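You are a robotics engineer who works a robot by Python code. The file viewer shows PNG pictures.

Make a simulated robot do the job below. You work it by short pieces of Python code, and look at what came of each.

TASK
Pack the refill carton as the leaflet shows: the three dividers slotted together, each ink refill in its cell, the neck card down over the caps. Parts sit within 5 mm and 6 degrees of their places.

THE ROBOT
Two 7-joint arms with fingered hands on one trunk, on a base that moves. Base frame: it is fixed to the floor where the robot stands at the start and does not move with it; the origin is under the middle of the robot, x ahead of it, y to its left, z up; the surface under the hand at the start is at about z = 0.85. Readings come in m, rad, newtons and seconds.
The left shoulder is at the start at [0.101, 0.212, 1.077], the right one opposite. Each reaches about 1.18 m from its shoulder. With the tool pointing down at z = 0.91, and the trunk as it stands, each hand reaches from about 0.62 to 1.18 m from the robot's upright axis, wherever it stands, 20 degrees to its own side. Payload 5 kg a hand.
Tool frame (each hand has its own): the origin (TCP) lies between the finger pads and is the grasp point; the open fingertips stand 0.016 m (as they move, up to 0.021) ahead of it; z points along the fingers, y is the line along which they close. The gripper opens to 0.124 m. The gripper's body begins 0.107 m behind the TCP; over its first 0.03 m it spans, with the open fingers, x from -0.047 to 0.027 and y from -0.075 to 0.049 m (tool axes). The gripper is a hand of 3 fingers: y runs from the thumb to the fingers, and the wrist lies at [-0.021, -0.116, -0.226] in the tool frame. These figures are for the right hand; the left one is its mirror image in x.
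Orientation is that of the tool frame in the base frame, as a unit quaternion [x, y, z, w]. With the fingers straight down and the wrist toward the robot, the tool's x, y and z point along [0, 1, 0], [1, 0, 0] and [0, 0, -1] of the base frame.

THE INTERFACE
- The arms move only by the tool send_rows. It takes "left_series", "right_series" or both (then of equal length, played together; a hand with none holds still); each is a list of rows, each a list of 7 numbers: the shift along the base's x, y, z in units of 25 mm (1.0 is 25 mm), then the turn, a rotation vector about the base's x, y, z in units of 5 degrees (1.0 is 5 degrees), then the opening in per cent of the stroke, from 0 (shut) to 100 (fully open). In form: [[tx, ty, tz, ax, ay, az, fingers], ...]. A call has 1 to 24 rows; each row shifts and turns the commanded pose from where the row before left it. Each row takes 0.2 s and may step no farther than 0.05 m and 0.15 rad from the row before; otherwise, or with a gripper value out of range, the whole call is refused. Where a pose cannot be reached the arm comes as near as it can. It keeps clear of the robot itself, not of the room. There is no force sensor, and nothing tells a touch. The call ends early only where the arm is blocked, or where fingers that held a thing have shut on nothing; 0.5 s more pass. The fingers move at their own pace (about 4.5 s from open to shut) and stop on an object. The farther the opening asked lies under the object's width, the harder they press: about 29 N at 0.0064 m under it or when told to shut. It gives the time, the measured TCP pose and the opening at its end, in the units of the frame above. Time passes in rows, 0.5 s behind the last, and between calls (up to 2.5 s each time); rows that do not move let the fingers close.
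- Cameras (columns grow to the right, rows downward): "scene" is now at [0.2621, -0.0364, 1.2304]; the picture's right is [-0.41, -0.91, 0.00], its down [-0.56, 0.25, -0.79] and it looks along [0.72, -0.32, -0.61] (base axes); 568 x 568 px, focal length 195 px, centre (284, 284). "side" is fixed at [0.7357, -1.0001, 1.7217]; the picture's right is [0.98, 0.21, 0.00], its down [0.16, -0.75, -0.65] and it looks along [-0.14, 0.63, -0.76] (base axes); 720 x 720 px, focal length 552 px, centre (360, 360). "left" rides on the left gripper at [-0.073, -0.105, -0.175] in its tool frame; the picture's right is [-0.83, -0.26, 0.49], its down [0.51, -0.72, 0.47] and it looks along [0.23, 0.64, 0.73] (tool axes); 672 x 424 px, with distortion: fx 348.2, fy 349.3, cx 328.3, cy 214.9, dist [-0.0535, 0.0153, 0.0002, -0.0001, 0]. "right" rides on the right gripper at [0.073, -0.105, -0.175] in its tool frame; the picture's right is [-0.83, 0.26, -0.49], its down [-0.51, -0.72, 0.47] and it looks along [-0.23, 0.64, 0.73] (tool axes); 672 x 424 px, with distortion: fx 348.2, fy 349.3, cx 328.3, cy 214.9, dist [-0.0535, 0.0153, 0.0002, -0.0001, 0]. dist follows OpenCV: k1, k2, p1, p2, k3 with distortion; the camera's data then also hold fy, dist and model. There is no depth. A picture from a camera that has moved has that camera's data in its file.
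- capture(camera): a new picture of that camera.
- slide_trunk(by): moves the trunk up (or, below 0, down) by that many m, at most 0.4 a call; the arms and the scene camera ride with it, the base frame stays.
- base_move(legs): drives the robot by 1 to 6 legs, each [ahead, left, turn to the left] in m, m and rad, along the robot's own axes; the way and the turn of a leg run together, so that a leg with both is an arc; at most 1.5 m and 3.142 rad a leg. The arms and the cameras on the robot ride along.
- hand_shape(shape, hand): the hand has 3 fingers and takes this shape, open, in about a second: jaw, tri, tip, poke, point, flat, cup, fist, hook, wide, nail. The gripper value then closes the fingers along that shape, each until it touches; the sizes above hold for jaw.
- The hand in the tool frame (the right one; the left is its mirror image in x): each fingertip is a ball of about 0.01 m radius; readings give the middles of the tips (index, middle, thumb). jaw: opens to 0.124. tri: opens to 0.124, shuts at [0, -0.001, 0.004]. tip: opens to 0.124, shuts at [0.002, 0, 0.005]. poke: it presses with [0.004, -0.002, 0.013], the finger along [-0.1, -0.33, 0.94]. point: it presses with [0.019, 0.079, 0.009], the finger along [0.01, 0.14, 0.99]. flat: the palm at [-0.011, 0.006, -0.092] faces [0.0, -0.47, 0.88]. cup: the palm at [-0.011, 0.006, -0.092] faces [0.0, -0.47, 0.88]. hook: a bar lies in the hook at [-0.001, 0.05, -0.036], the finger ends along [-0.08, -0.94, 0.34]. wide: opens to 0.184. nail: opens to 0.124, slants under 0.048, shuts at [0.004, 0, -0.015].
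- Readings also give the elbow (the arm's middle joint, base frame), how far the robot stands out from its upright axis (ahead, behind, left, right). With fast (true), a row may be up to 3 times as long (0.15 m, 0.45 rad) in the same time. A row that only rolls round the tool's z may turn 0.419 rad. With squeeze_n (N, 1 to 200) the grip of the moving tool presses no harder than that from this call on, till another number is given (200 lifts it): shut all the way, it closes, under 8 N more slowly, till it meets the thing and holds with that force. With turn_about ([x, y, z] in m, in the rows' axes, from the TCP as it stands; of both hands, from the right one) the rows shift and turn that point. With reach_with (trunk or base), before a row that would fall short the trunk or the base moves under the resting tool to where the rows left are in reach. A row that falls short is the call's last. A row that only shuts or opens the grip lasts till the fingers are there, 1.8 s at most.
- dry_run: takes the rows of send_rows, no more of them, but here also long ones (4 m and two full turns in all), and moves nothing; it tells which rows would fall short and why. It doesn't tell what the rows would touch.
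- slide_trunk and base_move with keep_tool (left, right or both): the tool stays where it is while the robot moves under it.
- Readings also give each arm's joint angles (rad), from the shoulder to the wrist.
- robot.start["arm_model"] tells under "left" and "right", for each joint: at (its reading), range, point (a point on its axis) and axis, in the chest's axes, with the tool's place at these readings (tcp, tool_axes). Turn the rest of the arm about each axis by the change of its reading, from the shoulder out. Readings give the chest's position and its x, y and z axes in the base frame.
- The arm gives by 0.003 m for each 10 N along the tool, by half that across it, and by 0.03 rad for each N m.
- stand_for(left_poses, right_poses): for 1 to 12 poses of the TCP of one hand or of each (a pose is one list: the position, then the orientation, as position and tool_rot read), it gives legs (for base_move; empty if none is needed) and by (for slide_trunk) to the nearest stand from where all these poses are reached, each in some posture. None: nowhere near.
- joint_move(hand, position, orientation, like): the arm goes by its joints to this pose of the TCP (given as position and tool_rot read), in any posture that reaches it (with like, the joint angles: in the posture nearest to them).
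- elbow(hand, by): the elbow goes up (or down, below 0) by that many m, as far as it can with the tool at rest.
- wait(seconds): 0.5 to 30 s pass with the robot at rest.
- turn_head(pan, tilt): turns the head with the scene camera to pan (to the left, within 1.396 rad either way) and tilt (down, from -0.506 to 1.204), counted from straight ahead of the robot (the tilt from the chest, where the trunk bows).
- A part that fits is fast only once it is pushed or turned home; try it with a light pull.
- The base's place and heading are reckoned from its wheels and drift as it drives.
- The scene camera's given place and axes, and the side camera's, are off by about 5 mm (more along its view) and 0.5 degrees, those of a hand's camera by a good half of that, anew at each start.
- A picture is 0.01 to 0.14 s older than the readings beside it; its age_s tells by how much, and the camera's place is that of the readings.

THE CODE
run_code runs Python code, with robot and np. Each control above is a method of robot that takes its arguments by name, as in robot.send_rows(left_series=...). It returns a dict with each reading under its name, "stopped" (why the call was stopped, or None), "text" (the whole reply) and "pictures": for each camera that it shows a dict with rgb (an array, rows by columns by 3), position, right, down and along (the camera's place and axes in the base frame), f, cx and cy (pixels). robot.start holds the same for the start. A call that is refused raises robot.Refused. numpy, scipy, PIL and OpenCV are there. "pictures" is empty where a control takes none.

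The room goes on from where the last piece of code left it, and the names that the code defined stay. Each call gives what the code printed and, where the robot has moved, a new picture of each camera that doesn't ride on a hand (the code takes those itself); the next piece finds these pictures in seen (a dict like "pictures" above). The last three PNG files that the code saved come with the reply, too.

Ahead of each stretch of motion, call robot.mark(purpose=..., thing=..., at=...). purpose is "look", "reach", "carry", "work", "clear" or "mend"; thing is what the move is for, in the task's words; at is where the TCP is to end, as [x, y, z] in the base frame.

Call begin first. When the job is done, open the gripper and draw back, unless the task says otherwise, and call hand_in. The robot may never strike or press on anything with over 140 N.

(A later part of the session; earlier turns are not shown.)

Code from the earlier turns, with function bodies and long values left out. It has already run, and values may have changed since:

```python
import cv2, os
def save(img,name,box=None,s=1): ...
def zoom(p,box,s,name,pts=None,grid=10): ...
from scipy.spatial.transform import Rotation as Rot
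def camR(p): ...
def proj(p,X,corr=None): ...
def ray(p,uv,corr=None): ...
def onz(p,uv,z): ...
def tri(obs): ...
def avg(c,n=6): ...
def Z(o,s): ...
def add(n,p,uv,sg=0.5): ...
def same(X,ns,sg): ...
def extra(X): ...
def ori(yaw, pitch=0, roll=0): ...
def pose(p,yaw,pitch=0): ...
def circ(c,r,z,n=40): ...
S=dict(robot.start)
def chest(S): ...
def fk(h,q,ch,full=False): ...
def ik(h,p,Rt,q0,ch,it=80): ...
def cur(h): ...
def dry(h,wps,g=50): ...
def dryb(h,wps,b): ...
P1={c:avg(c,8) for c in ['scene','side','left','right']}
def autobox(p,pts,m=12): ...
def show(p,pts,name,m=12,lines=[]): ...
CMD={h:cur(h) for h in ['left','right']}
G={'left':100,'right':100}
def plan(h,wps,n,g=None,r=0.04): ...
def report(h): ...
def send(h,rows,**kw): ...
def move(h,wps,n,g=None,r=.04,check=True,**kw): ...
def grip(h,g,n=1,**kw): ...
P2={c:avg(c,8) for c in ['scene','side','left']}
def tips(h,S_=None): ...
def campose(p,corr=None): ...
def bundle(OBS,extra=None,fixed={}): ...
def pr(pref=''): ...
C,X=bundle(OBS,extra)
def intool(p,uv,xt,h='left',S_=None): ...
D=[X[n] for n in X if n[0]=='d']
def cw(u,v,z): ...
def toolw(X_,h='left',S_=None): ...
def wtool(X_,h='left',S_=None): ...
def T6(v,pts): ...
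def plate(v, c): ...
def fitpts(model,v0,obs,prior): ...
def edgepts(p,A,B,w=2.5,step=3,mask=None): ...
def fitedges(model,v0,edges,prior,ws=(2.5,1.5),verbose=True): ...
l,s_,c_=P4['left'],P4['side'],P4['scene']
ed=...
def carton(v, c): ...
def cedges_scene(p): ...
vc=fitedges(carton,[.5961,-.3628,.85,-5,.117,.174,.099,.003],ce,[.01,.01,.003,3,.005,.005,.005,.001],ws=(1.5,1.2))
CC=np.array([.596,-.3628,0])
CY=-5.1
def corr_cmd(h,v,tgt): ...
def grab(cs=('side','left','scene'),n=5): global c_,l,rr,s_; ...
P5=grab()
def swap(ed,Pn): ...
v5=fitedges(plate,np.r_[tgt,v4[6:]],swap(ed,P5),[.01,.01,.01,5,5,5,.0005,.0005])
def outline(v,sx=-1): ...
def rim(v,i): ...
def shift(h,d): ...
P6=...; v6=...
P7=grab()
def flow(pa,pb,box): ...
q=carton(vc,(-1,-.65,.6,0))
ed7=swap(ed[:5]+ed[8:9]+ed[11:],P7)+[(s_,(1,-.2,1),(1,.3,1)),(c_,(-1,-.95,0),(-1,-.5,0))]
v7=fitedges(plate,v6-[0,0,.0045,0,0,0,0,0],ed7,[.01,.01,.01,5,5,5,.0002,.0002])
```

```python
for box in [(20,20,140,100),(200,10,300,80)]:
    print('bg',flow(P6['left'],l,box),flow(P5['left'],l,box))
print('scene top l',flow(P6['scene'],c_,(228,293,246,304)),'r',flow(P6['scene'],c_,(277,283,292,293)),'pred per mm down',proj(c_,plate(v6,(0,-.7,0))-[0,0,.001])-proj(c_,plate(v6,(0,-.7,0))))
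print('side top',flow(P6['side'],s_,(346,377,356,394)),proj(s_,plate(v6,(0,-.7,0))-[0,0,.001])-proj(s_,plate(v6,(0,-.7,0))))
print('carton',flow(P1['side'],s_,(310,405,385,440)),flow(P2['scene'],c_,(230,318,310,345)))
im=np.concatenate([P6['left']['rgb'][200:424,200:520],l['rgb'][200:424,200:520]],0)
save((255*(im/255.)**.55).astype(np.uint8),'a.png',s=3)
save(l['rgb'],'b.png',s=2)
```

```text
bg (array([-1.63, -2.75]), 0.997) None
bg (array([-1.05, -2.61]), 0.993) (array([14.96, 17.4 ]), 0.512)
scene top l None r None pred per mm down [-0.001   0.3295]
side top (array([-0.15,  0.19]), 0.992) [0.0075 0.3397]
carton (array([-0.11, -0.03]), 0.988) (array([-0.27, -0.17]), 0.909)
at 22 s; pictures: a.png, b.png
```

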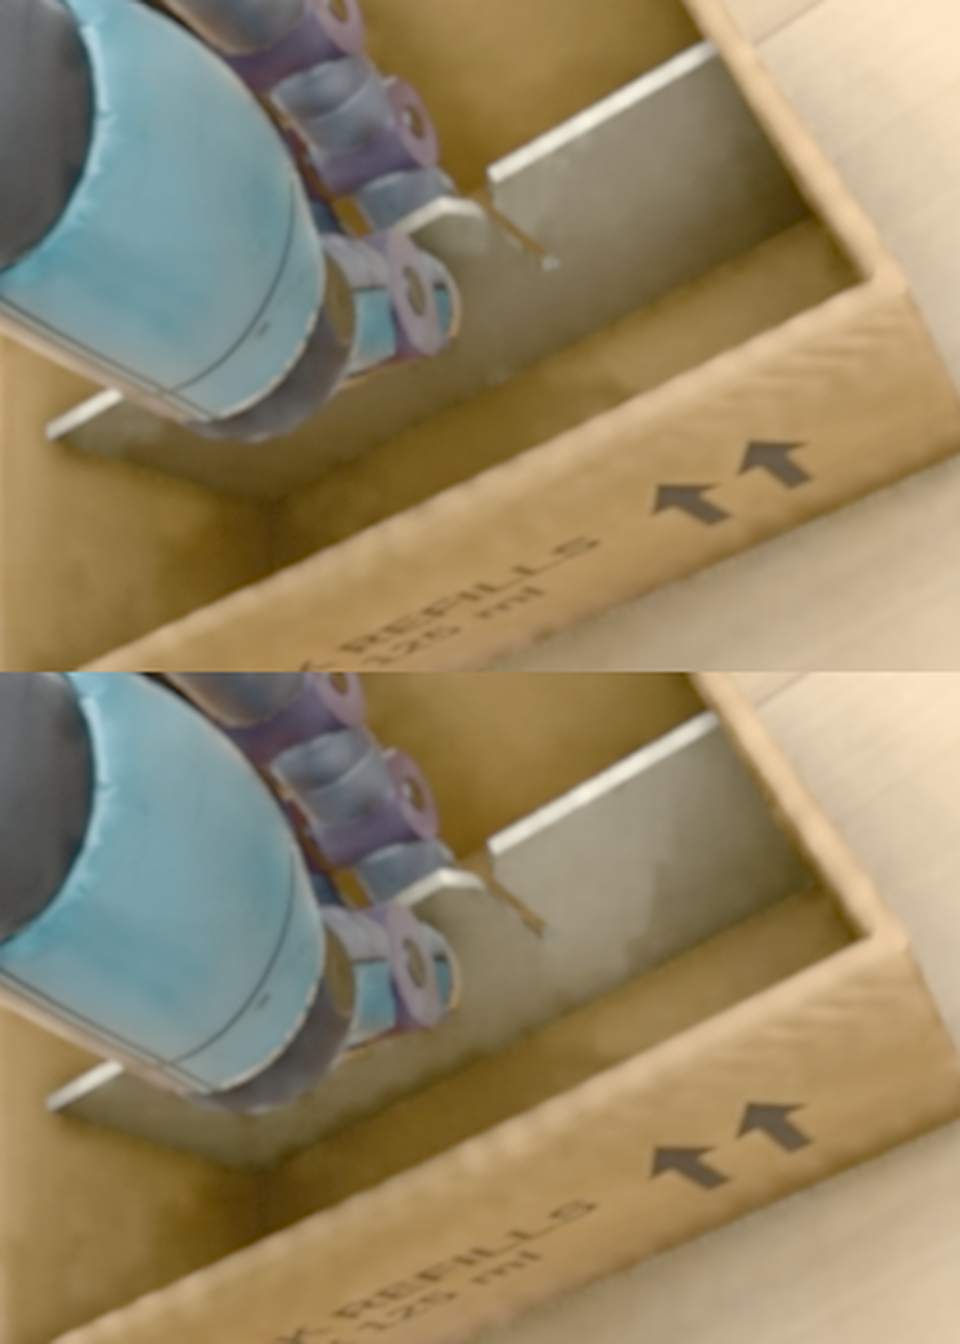

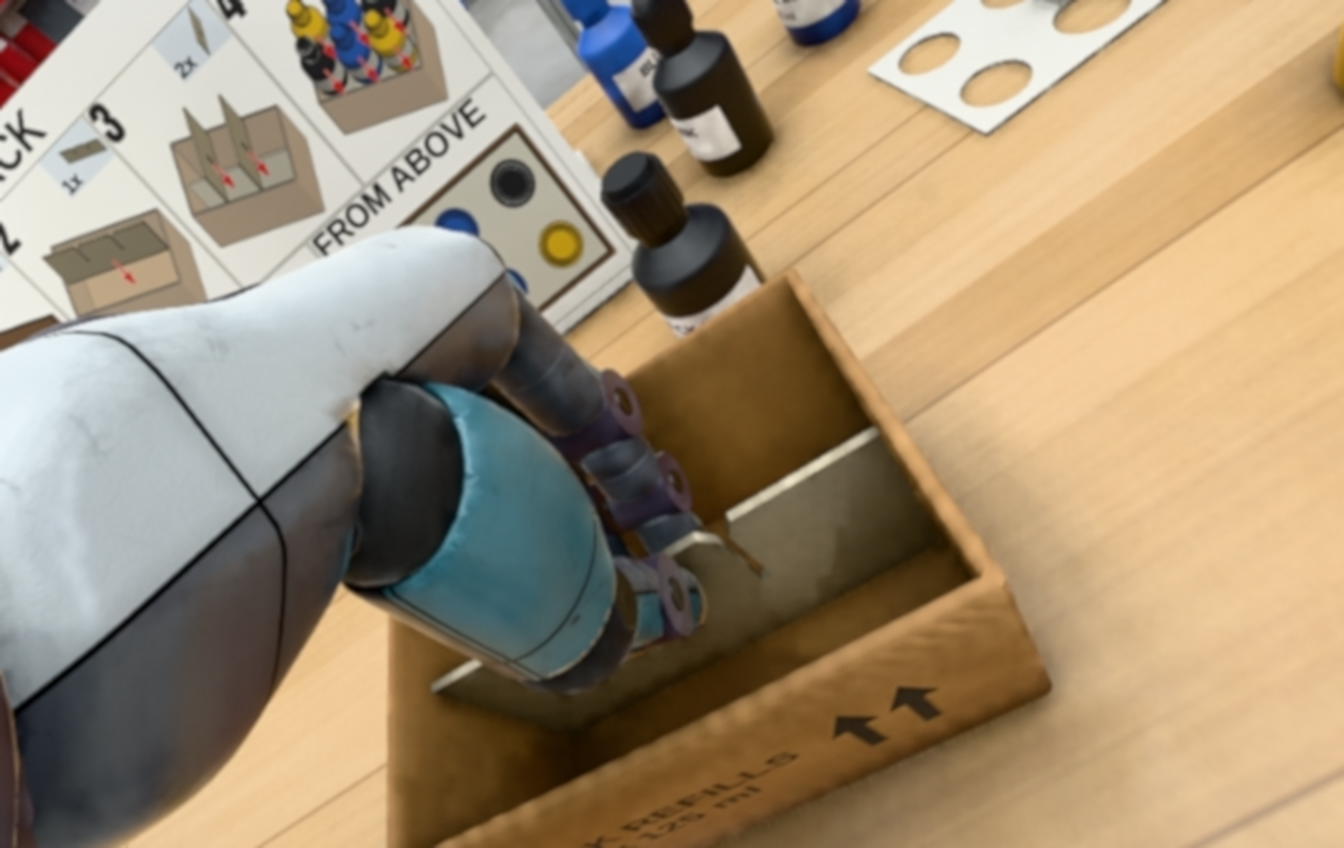

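```python
robot.mark(purpose='clear',thing='long divider',at=[.596,-.364,.99])
grip('left',10.5)
P8=grab()
print('slot',flow(P7['left'],l,(365,235,400,262)),'far corner',flow(P7['left'],l,(208,338,222,353)),'arrows',flow(P7['left'],l,(410,340,480,380)))
print('carton',flow(P1['side'],s_,(310,405,385,440)))
im=np.concatenate([P7['left']['rgb'][200:424,200:520],l['rgb'][200:424,200:520]],0)
save((255*(im/255.)**.55).astype(np.uint8),'a.png',s=3)
show(s_,outline(v7)+rim(vc,1),'b.png',m=10)
```

```text
t 23.5 pos [ 0.5971 -0.3656  0.9266] err [ 0.0009 -0.0027  0.0002] rot err deg [-0.18 -0.14 -0.27] open 0.0143 
 tips [[-0.0089, 0.0158, 0.0053], [0.0157, 0.0157, 0.0057], [-0.0006, -0.0191, 0.0026]] q [2.354, 0.335, -1.531, 2.175, -2.08, 1.695, -1.436] elbow [0.5581, 0.0986, 1.1464]
slot (array([-1.71, -0.95]), 0.995) far corner (array([-1.53, -0.79]), 0.997) arrows (array([-0.21,  0.36]), 0.996)
carton (array([-0.09, -0.01]), 0.989)
b.png box (306, 312, 412, 437) scale 8
at 24 s; pictures: scene, side, a.png, b.png
```

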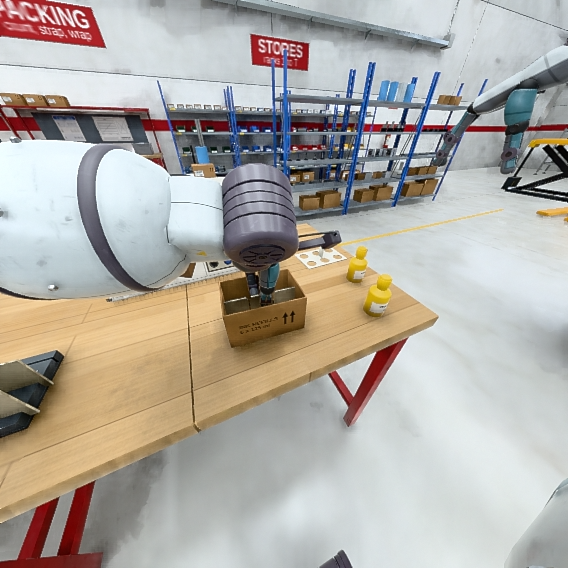

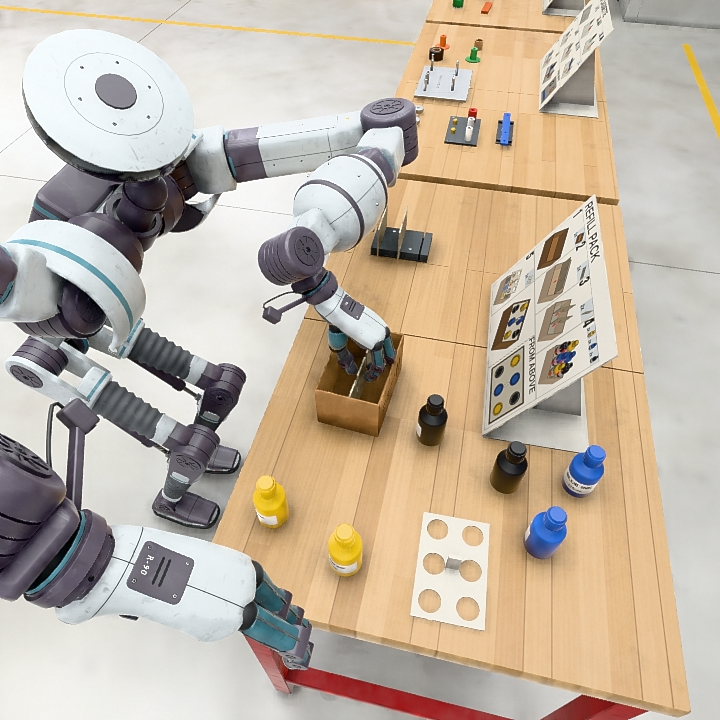

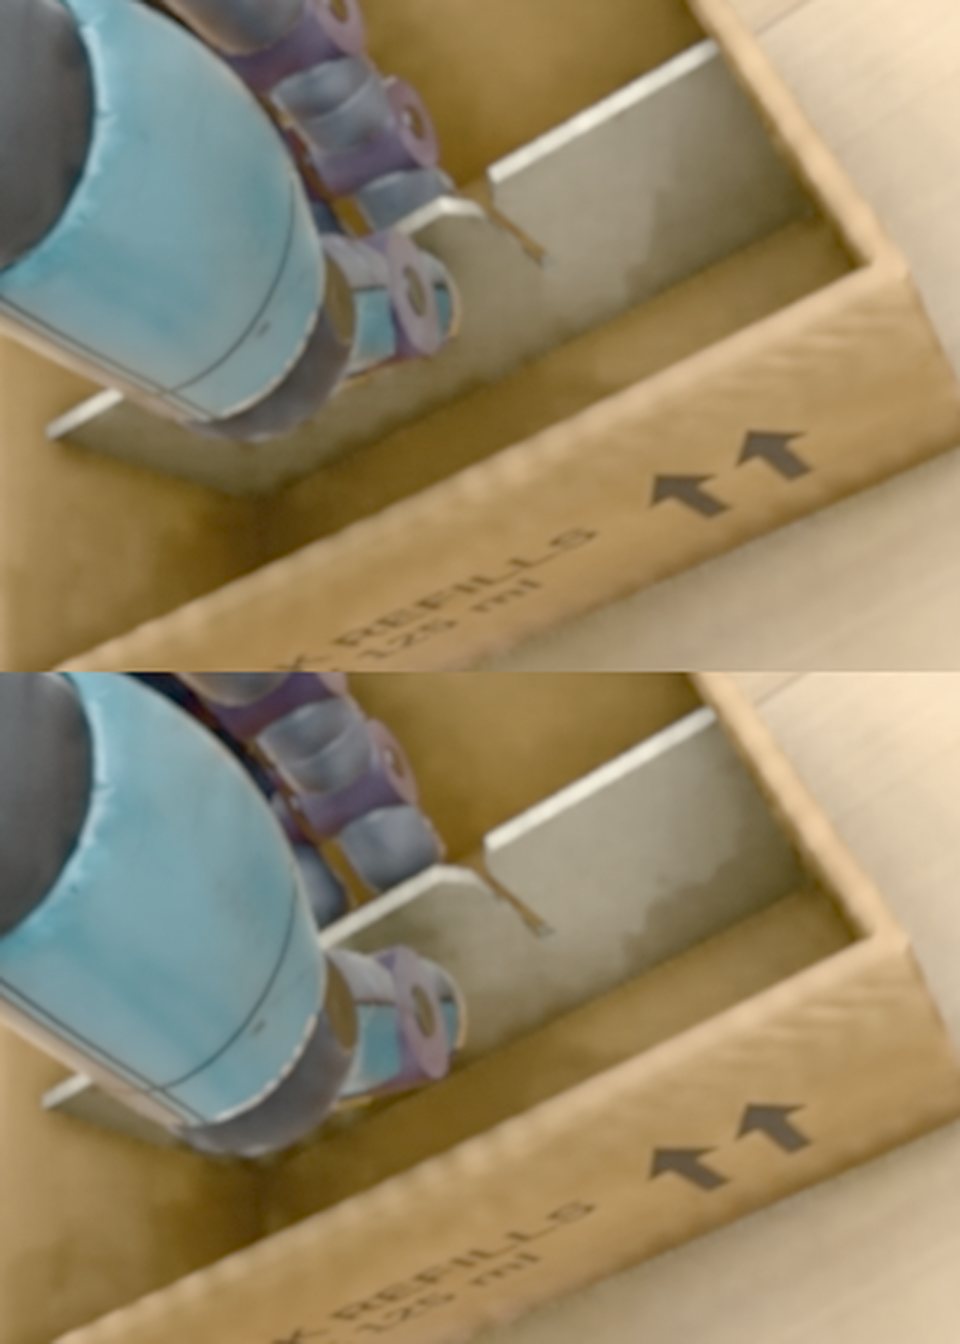

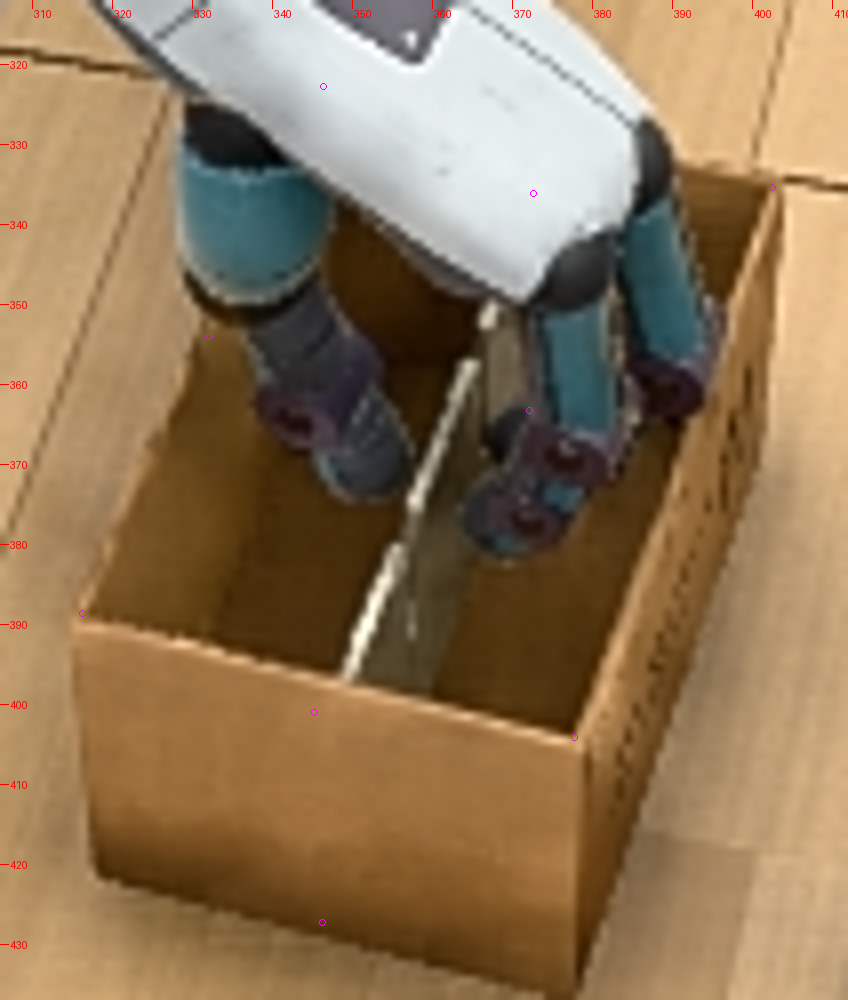

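```python
p0,Ra=CMD['left']
wp=[(p0+[0.0005,0,.075],Ra),([.5996,.1278,1.0],ori(-.5)),([.5996,.1278,.9305],ori(-.5))]
rows=plan('left',wp,22,g=[10.5]*7+[15],r=[.03,.03])
print(robot.dry_run(left_series=rows)['text'])
print(np.round(p0+np.cumsum(np.array(rows)[:,:3],0)*.025,3))
def timed(h,wps,vmax=.2,acc=.35,g=None,r=.04,alat=.5,v0=.0):
    """corner-rounded path with speed limited in the corners"""
    p0,Ra=CMD[h]
    V=[np.r_[p0,0,0,0]]+[np.r_[p,.3*(R*Ra.inv()).as_rotvec()] for p,R in wps]
    rs=r if np.ndim(r) else [r]*len(V)
    pts=[V[0]]
    for i in range(1,len(V)-1):
        a,b,c=V[i-1:i+2]; la,lc=np.linalg.norm(a-b),np.linalg.norm(c-b)
        ra,rc=rs[i-1] if np.ndim(rs[i-1]) else (rs[i-1],)*2
        A=b+(a-b)*min(ra/la,.5 if i>1 else .95); Cc=b+(c-b)*min(rc/lc,.5 if i<len(V)-2 else .95)
        for t in np.linspace(0,1,40): pts.append((1-t)**2*A+2*t*(1-t)*b+t*t*Cc)
    pts.append(V[-1]); pts=np.array(pts)
    s=np.r_[0,np.cumsum(np.linalg.norm(np.diff(pts,axis=0),axis=1)+1e-12)]
    N=max(20,int(s[-1]/.003)); u=np.linspace(0,s[-1],N); ds=u[1]
    Q=np.array([np.interp(u,s,pts[:,k]) for k in range(6)]).T
    k=np.r_[0,np.linalg.norm(np.diff(Q,2,axis=0),axis=1)/ds**2,0]
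    v=np.minimum(vmax,np.sqrt(alat/(k+1e-6))); v[0]=v[-1]=0
    for i in range(1,N): v[i]=min(v[i],np.sqrt(v[i-1]**2+2*acc*ds*(.4 if u[i]<.02 else 1)))
    for i in range(N-2,-1,-1): v[i]=min(v[i],np.sqrt(v[i+1]**2+2*acc*ds*(.4 if u[-1]-u[i]<.02 else 1)))
    T=np.r_[0,np.cumsum(2*ds/(v[1:]+v[:-1]))]; n=int(np.ceil(T[-1]/.2))
    uu=np.interp(np.linspace(0,T[-1],n+1)[1:],T,u); Q=np.array([np.interp(uu,s,pts[:,k]) for k in range(6)]).T
    if g is None: g=G[h]
    gs=[g]*n if np.ndim(g)==0 else list(g)+[g[-1]]*(n-len(g))
    rows=[];p,R=p0,Ra
    for q,gg in zip(Q,gs):
        Rq=Rot.from_rotvec(q[3:]/.3)*Ra
        rows.append([float(a) for a in np.r_[(q[:3]-p)/.025,np.degrees((Rq*R.inv()).as_rotvec())/5,gg]]); p,R=q[:3],Rq
    return rows
def go(h,rows,**kw):
    t=robot.dry_run(**{h+'_series':rows[:24]})['text']
    if not t.startswith('every row'): raise Exception(t)
    print(len(rows),'rows'); return send(h,rows,**kw)
rows=timed('left',wp,g=[10.5]*7+[15],r=[(.04,.08),(.08,.035)],vmax=.22)
go('left',rows[:24])
robot.mark(purpose='reach',thing='short divider',at=[.5996,.1278,.9305])
if len(rows)>24: go('left',rows[24:])
P9=grab(n=8)
zoom(l,(200,150,620,424),3,'a.png',list(proj(l,np.r_[[X['d2M'],X['d2Mb'],X['d1M']],tips('left')])),grid=50)
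show(s_,np.r_[D,tips('left')],'b.png',m=25)
zc=show(c_,outline(v7)+rim(vc,1),'c.png',m=10)
```

```text
every row is in reach
left fingertips at the last pose, as now bent (base frame): [[0.616, 0.117, 0.926], [0.616, 0.141, 0.926], [0.582, 0.126, 0.928]]
[[ 0.596 -0.363  0.93 ]
 [ 0.596 -0.363  0.941]
 [ 0.596 -0.363  0.96 ]
 [ 0.597 -0.36   0.983]
 [ 0.597 -0.337  1.   ]
 [ 0.597 -0.304  1.001]
 [ 0.597 -0.268  1.001]
 [ 0.597 -0.231  1.001]
 [ 0.598 -0.194  1.001]
 [ 0.598 -0.157  1.001]
 [ 0.598 -0.119  1.001]
 [ 0.598 -0.082  1.001]
 [ 0.599 -0.045  1.001]
 [ 0.599 -0.008  1.   ]
 [ 0.599  0.029  1.   ]
 [ 0.599  0.065  1.   ]
 [ 0.599  0.098  1.   ]
 [ 0.6    0.123  0.987]
 [ 0.6    0.128  0.964]
 [ 0.6    0.128  0.945]
 [ 0.6    0.128  0.934]
 [ 0.6    0.128  0.93 ]]
21 rows
t 28.1 pos [0.6014 0.1257 0.9314] err [ 0.0018 -0.0021  0.0009] rot err deg [ 0.24 -0.08 -0.31] open 0.0185 
 tips [[-0.008, 0.0185, 0.0052], [0.0146, 0.0186, 0.0048], [0.0001, -0.0201, 0.0027]] q [2.236, 1.497, -1.388, 2.328, -1.906, 1.285, -2.281] elbow [0.1676, 0.4492, 1.0855]
b.png box (352, 177, 454, 294) scale 8
c.png box (209, 259, 315, 337) scale 10
at 28 s; pictures: scene, side, a.png, b.png, c.png
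```

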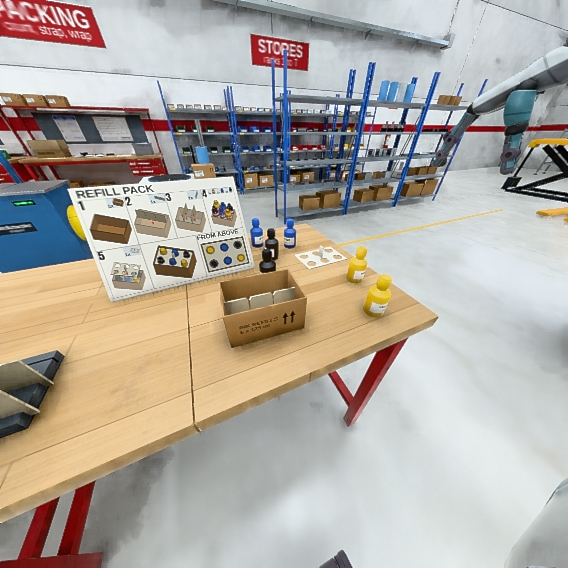

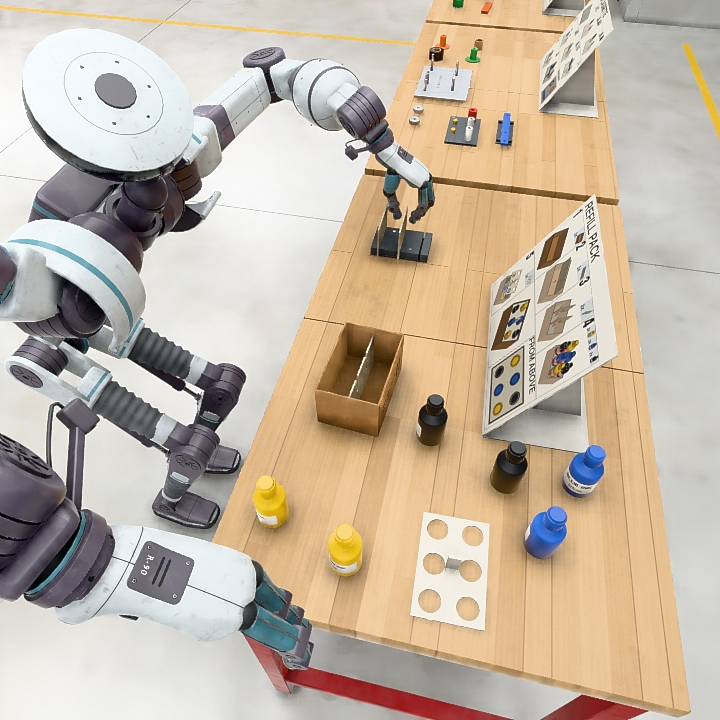

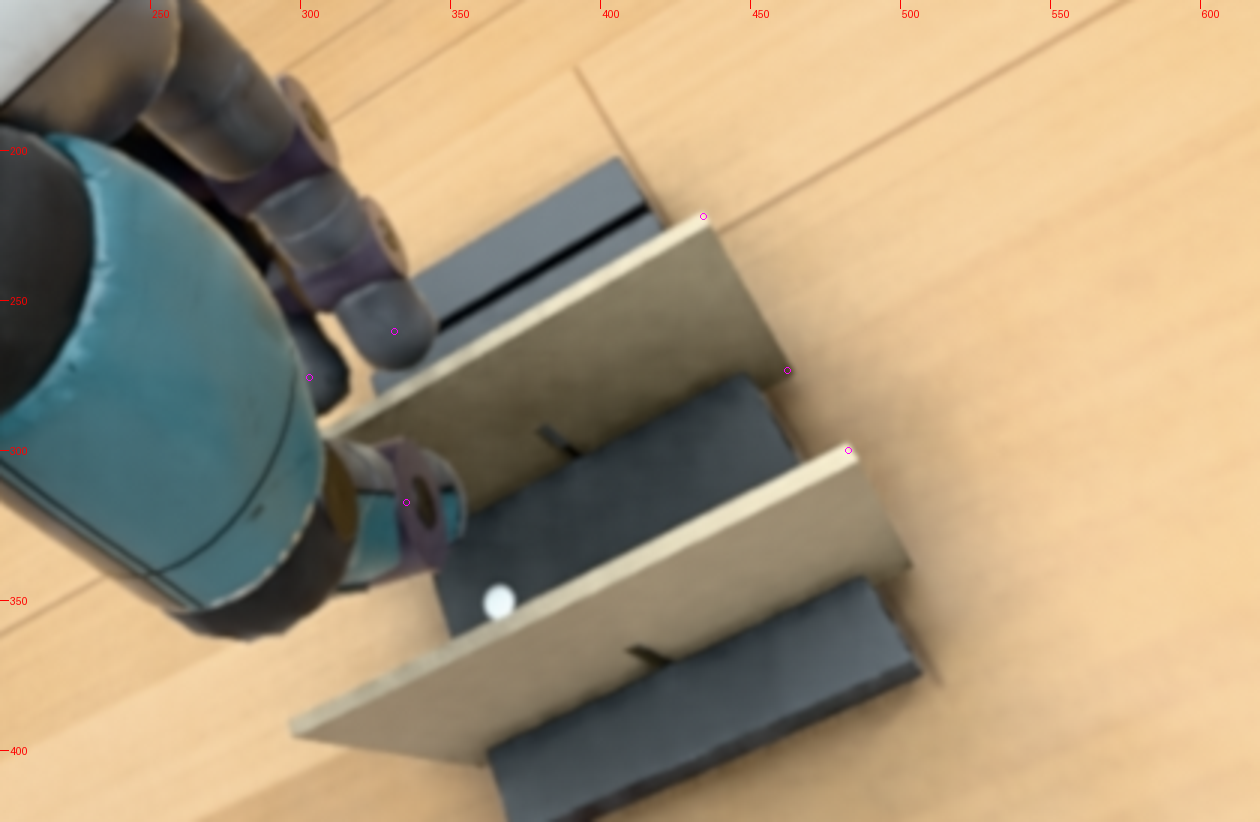

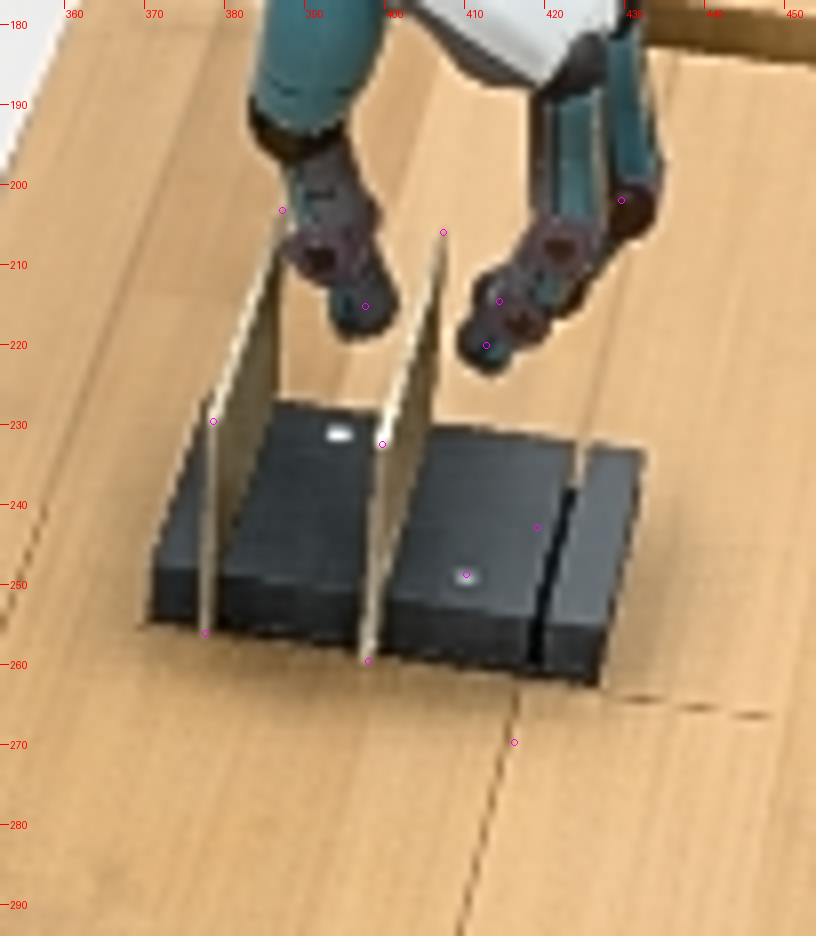

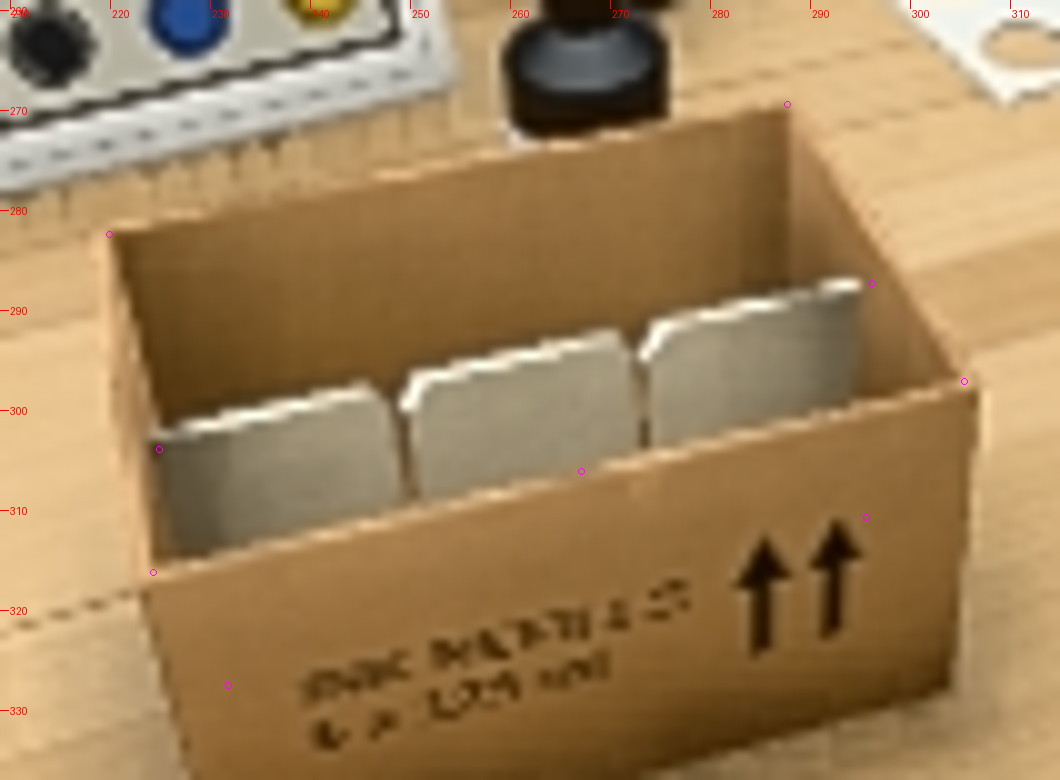

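```python
def wc(Xw): return Rot.from_euler('z',-CY,degrees=True).apply(np.array(Xw)-CC)
def onplane(p,uv,ax,val):
    o,d=ray(p,uv); o=wc(o); d=Rot.from_euler('z',-CY,degrees=True).apply(d); return o+d*(val-o[ax])/d[ax]
print('slots',onplane(c_,zc(405,445),0,0),onplane(c_,zc(639,395),0,0),'top',onplane(c_,zc(510,354),0,0),'end',onplane(c_,zc(863,320),0,-.0015))
vL=fitedges(plate,[.596,-.3628,.933,CY,0,0,.167,.0806],[(s_,(-1,-.8,0),(-1,-.5,0)),(s_,(-1,-.2,0),(-1,.2,0)),(s_,(-1,.5,0),(-1,.95,0)),(s_,(1,-.8,0),(1,-.5,0)),(s_,(1,-.2,0),(1,.2,0)),(s_,(1,.5,0),(1,.95,0)),(c_,(1,-.95,0),(1,-.5,0)),(c_,(1,.5,0),(1,.95,0)),(c_,(1,-.2,0),(1,.2,0))],[.003,.0003,.002,2,.01,.01,.0001,.0001],ws=(1.2,1)); print(vL,wc(vL[:3]))
send('left',[[-.0006/.025,.002/.025,0,0,0,0,8],[0,0,0,0,0,0,0]])
robot.mark(purpose='carry',thing='short divider',at=[float(a) for a in cw(-.0268,.029,.927)])
p0,Ra=CMD['left']
wp=[(p0+[0,0,.115],Ra),(cw(-.0268,.029,1.042),ori(CY+90,1.5))]
rows=timed('left',wp,r=[(.085,.12)],vmax=.22); go('left',rows)
P10=grab(); S10=dict(S)
vg=np.r_[toolw([-.0268,-.001,-.006]),CY+90,0,0,.1095,.0806]
za,zb,zc=[show(p,outline(vg)+rim(vc,1),n,m=15) for p,n in ((l,'a.png'),(s_,'b.png'),(c_,'c.png'))]
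```

```text
slots [0.     0.0291 0.9148] [ 0.     -0.0272  0.9139] top [0.     0.0026 0.9352] end [-0.0015 -0.0838  0.9231]
[('si', 3, 0.17, 0.06), ('si', 4, 0.19, 0.11), ('si', 3, 0.17, 0.07), ('si', 3, -0.15, 0.09), ('si', 4, -0.2, 0.03), ('si', 4, -0.18, 0.19), ('sc', 5, 0.06, 0.14), ('sc', 5, -0.07, 0.04), ('sc', 4, -0.01, 0.03)]
[ 0.5963 -0.3628  0.9343 -4.7143  0.      0.0003  0.167   0.0806] [0.0003 0.     0.9343]
t 29.6 pos [0.6009 0.1282 0.9309] err [ 0.0019 -0.0016  0.0004] rot err deg [ 0.24 -0.08 -0.31] open 0.0 
 tips [[-0.0076, 0.008, 0.0037], [0.0154, 0.0092, 0.0052], [0.0004, -0.0087, 0.003]] q [2.236, 1.503, -1.386, 2.328, -1.904, 1.283, -2.286] elbow [0.1671, 0.4505, 1.0888]
23 rows
t 34.7 pos [ 0.573  -0.3331  1.0438] err [ 0.0011 -0.0016  0.0018] rot err deg [-0.13 -0.04 -0.4 ] open 0.0 
 tips [[-0.0068, 0.0084, 0.0051], [0.0158, 0.0073, 0.004], [-0.0006, -0.0089, 0.0031]] q [2.82, 0.087, -1.773, 1.761, -1.073, 2.011, -0.134] elbow [0.4966, -0.0198, 1.3462]
a.png box (266, 202, 588, 424) scale 3
b.png box (301, 291, 417, 419) scale 7
c.png box (204, 223, 320, 330) scale 9
at 35 s; pictures: scene, side, a.png, b.png, c.png
```

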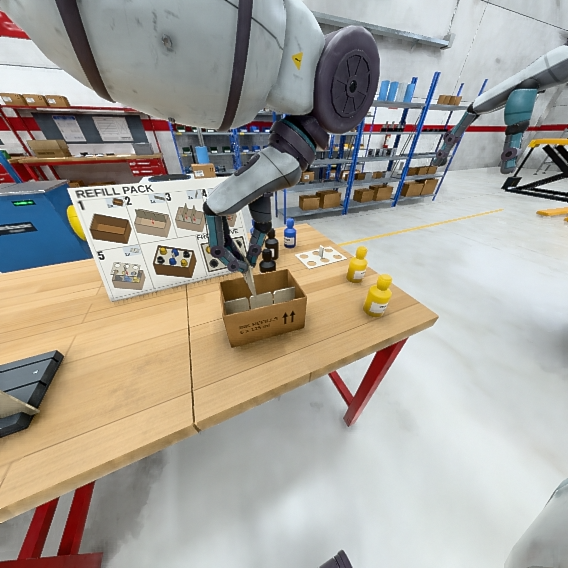

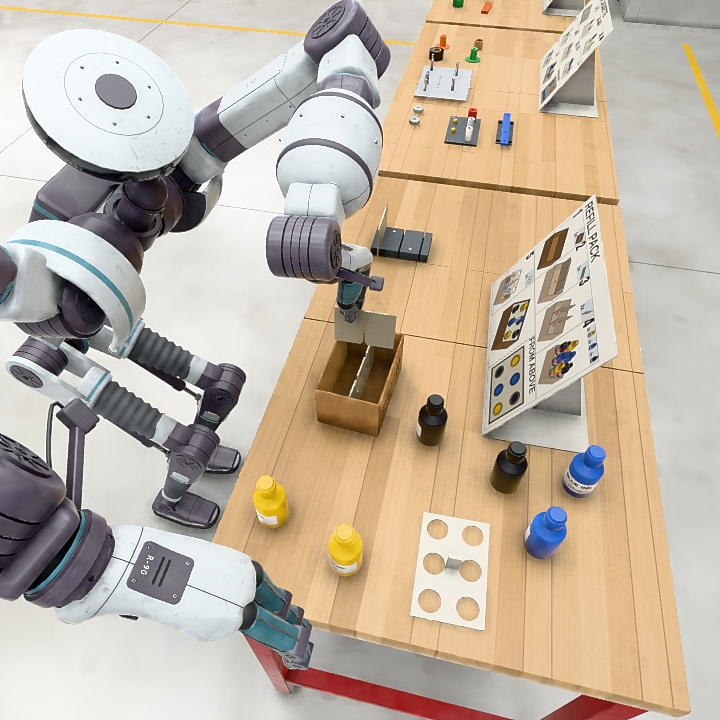

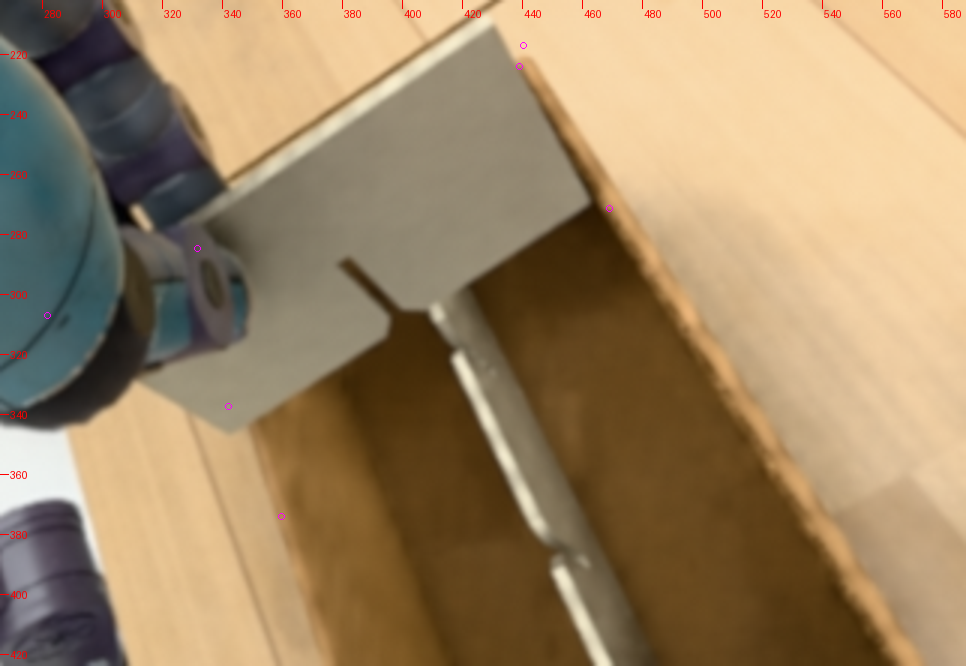

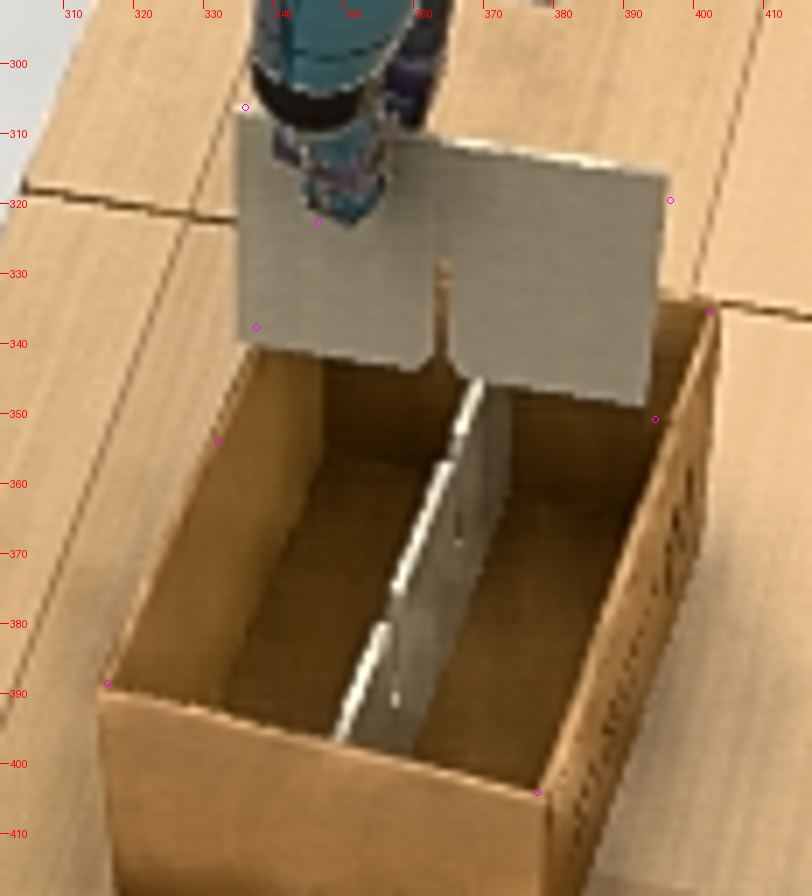

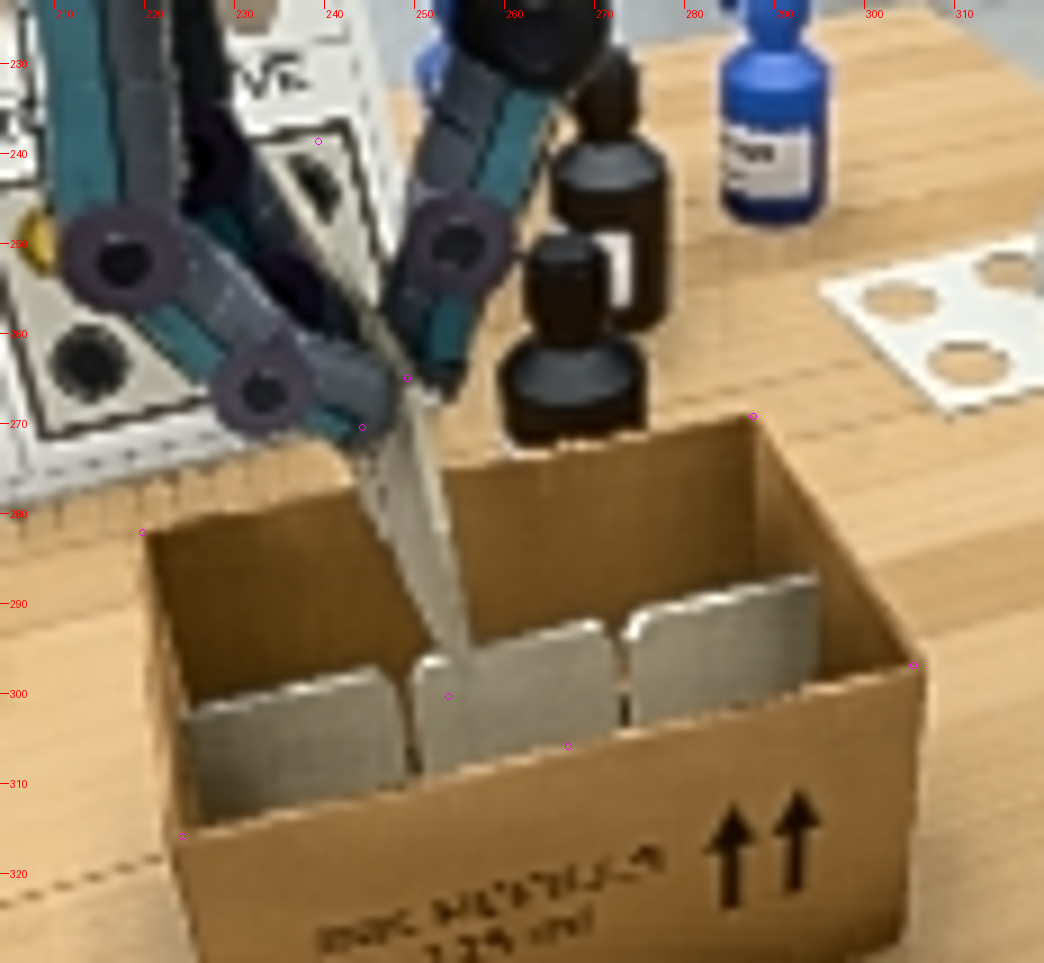

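```python
obs=[(l,c,za(*q)) for c,q in [((-1,-1,0),(494,26)),((-1,-1,1),(591,202)),((-1,1,1),(230,434))]]
obs+=[(s_,c,zb(*q)) for c,q in [((-1,1,0),(237,116)),((-1,-1,0),(667,176)),((-1,-1,1),(646,407)),((-1,1,1),(237,343))]]
PRI2=np.array([.01,.01,.01,5,5,5,.001,.0003])
v=fitpts(plate,vg,obs,PRI2); print(v)
eds=[(l,(-1,-.95,1),(-1,-.25,1)),(l,(-1,.25,1),(-1,.95,1)),(l,(-1,1,.6),(-1,1,.95)),(l,(-1,-1,.05),(-1,-1,.95)),(l,(-1,-.95,0),(-1,0,0)),
 (s_,(-1,-1,.05),(-1,-1,.95)),(s_,(-1,1,.05),(-1,1,.95)),(s_,(-1,-.95,1),(-1,-.25,1)),(s_,(-1,.25,1),(-1,.95,1)),(s_,(-1,-.95,0),(-1,0,0)),
 (c_,(1,-.9,1),(1,.6,1)),(c_,(-1,1,.3),(-1,1,.8))]
v10=fitedges(plate,v,eds,PRI2); print(v10,wc(v10[:3]),wc(plate(v10,(0,0,1))),'in tool',wtool(v10[:3]))
for p,n in ((l,'a.png'),(c_,'c.png')): show(p,outline(v10)+rim(vc,1),n,m=15,lines=[outline(v10),outline(vL,1)[:2]])
for q,xt in [((125,260),.027),((263,394),.026),((457,246),.011)]: print(intool(c_,zc(*q),xt))
print('slots',onplane(l,za(446,336),2,.934),onplane(l,za(549,549),2,.934),onplane(s_,zb(452,447),2,.934),onplane(s_,zb(391,607),2,.934))
```

```text
[-0.1 -0.  -0.  -0.  -0.2  0.1 -0.3 -0.2  0.2  0.5  0.3  0.   0.5  0. ]
[ 0.5976 -0.3348  1.0498 90.6842  2.4051  0.5203  0.1089  0.0806]
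[('le', 17, 0.03, 0.08), ('le', 16, 0.15, 0.13), ('le', 7, 0.16, 0.22), ('le', 18, -0.01, 0.6), ('le', 29, 0.03, 0.06), ('si', 9, -0.22, 0.2), ('si', 9, -0.29, 0.14), ('si', 6, -0.32, 0.12), ('si', 6, -0.35, 0.39), ('si', 10, -0.25, 0.16), ('sc', 6, -0.21, 0.13), ('sc', 5, -0.05, 0.12)]
[ 0.5977 -0.3337  1.0487 90.7901  3.0782  0.6443  0.1094  0.0808] [-0.0009  0.0292  1.0487] [-0.0014  0.0247  0.968 ] in tool [-0.0246  0.0019 -0.0049]
a.png box (265, 194, 588, 424) scale 3
c.png box (204, 225, 320, 330) scale 9
[ 0.027   0.0424 -0.0372]
[ 0.026   0.0234 -0.0062]
[ 0.011  -0.017  -0.0231]
slots [0.0009 0.0294 0.934 ] [ 0.0019 -0.0298  0.934 ] [-0.0004  0.0292  0.934 ] [ 0.0006 -0.0283  0.934 ]
at 35 s; pictures: a.png, c.png
```

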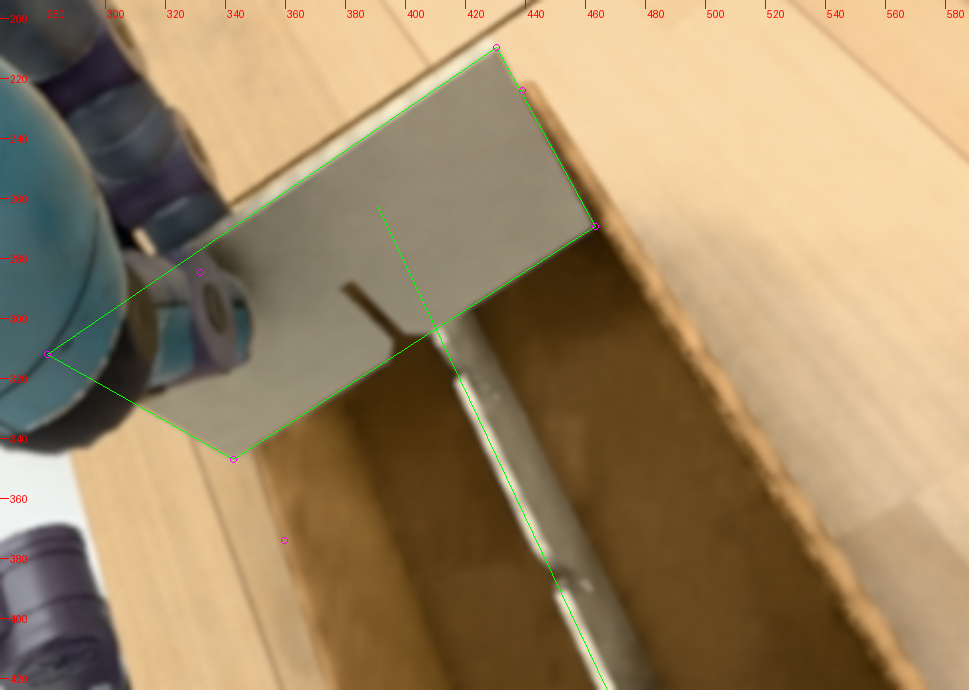

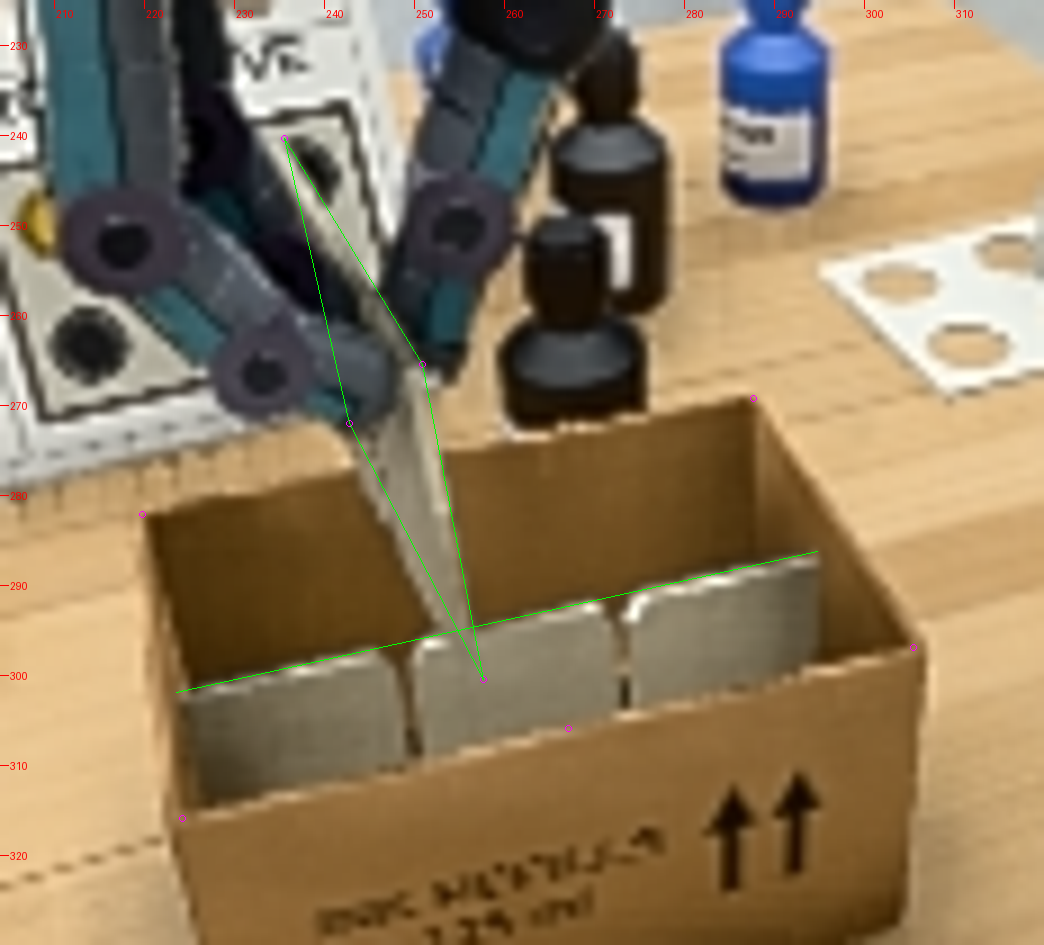

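```python
tgt=np.r_[cw(0.0002,.0292,1.034),CY+90.1,0,0]
move('left',[corr_cmd('left',v10,tgt)],5)
P11=grab(); S11=dict(S)
def relocate(p,segs,ws=(2,1.2),verbose=True):
    """shift a hand picture's place so that known static edges match"""
    mod=lambda v,c:np.array(c)-v
    d=fitedges(mod,np.zeros(3),[(p,tuple(a),tuple(b)) for a,b in segs],[.001,.001,.0007],ws,verbose)
    p['position']=np.array(p['position'])+d; print('cam shift',d)
def stat85(): 
    return [(carton(vc,(1,-.9,1,1)),carton(vc,(1,.2,1,1))),(carton(vc,(1,-.9,1,0)),carton(vc,(1,.9,1,0))),(plate(vL,(-1,-.25,0)),plate(vL,(-1,.25,0))),(plate(vL,(1,-.25,0)),plate(vL,(1,.25,0))),(plate(vL,(-1,-.9,0)),plate(vL,(-1,-.45,0))),(plate(vL,(1,-.9,0)),plate(vL,(1,-.45,0)))]
relocate(l,stat85())
v11=fitedges(plate,np.r_[tgt,v10[6:]],swap(eds,P11),PRI2); print(v11,wc(v11[:3]),wc(plate(v11,(0,0,1))),'in tool',wtool(v11[:3]))
for p,n in ((l,'a.png'),(s_,'b.png'),(c_,'c.png')): show(p,outline(v11)+rim(vc,1),n,m=10)
```

```text
t 36.0 pos [ 0.5745 -0.33    1.0281] err [ 0.001  -0.0013  0.001 ] rot err deg [ 0.11 -0.16 -0.16] open 0.0 
 tips [[-0.0097, 0.0075, 0.0052], [0.0141, 0.0071, 0.0055], [-0.0018, -0.009, 0.0032]] q [2.817, 0.068, -1.798, 1.798, -1.143, 2.011, -0.197] elbow [0.4987, -0.027, 1.344]
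[('le', 12, -0.11, 0.36), ('le', 2, 1.93, 0.01), ('le', 17, -0.06, 0.03)]
cam shift [-0.0009  0.      0.0032]
[('le', 17, 0.02, 0.04), ('le', 15, -0.05, 0.12), ('le', 3, -1.31, 0.9), ('le', 8, 0.07, 0.15), ('le', 30, -0.07, 0.08), ('si', 9, -0.14, 0.32), ('si', 6, 0.53, 0.27), ('si', 6, -0.04, 0.05), ('si', 6, 0.13, 0.07), ('si', 9, 0.45, 0.28), ('sc', 7, 0.05, 0.25), ('sc', 3, -0.44, 0.77)]
[ 0.5998 -0.3336  1.0331 79.323   1.0418 -1.6057  0.1126  0.0807] [0.0012 0.0295 1.0331] [0.0033 0.0278 0.9524] in tool [-0.0255  0.0017 -0.0046]
a.png box (272, 205, 601, 424) scale 3
b.png box (306, 300, 412, 414) scale 8
c.png box (209, 234, 315, 325) scale 10
at 36 s; pictures: scene, side, a.png, b.png, c.png
```

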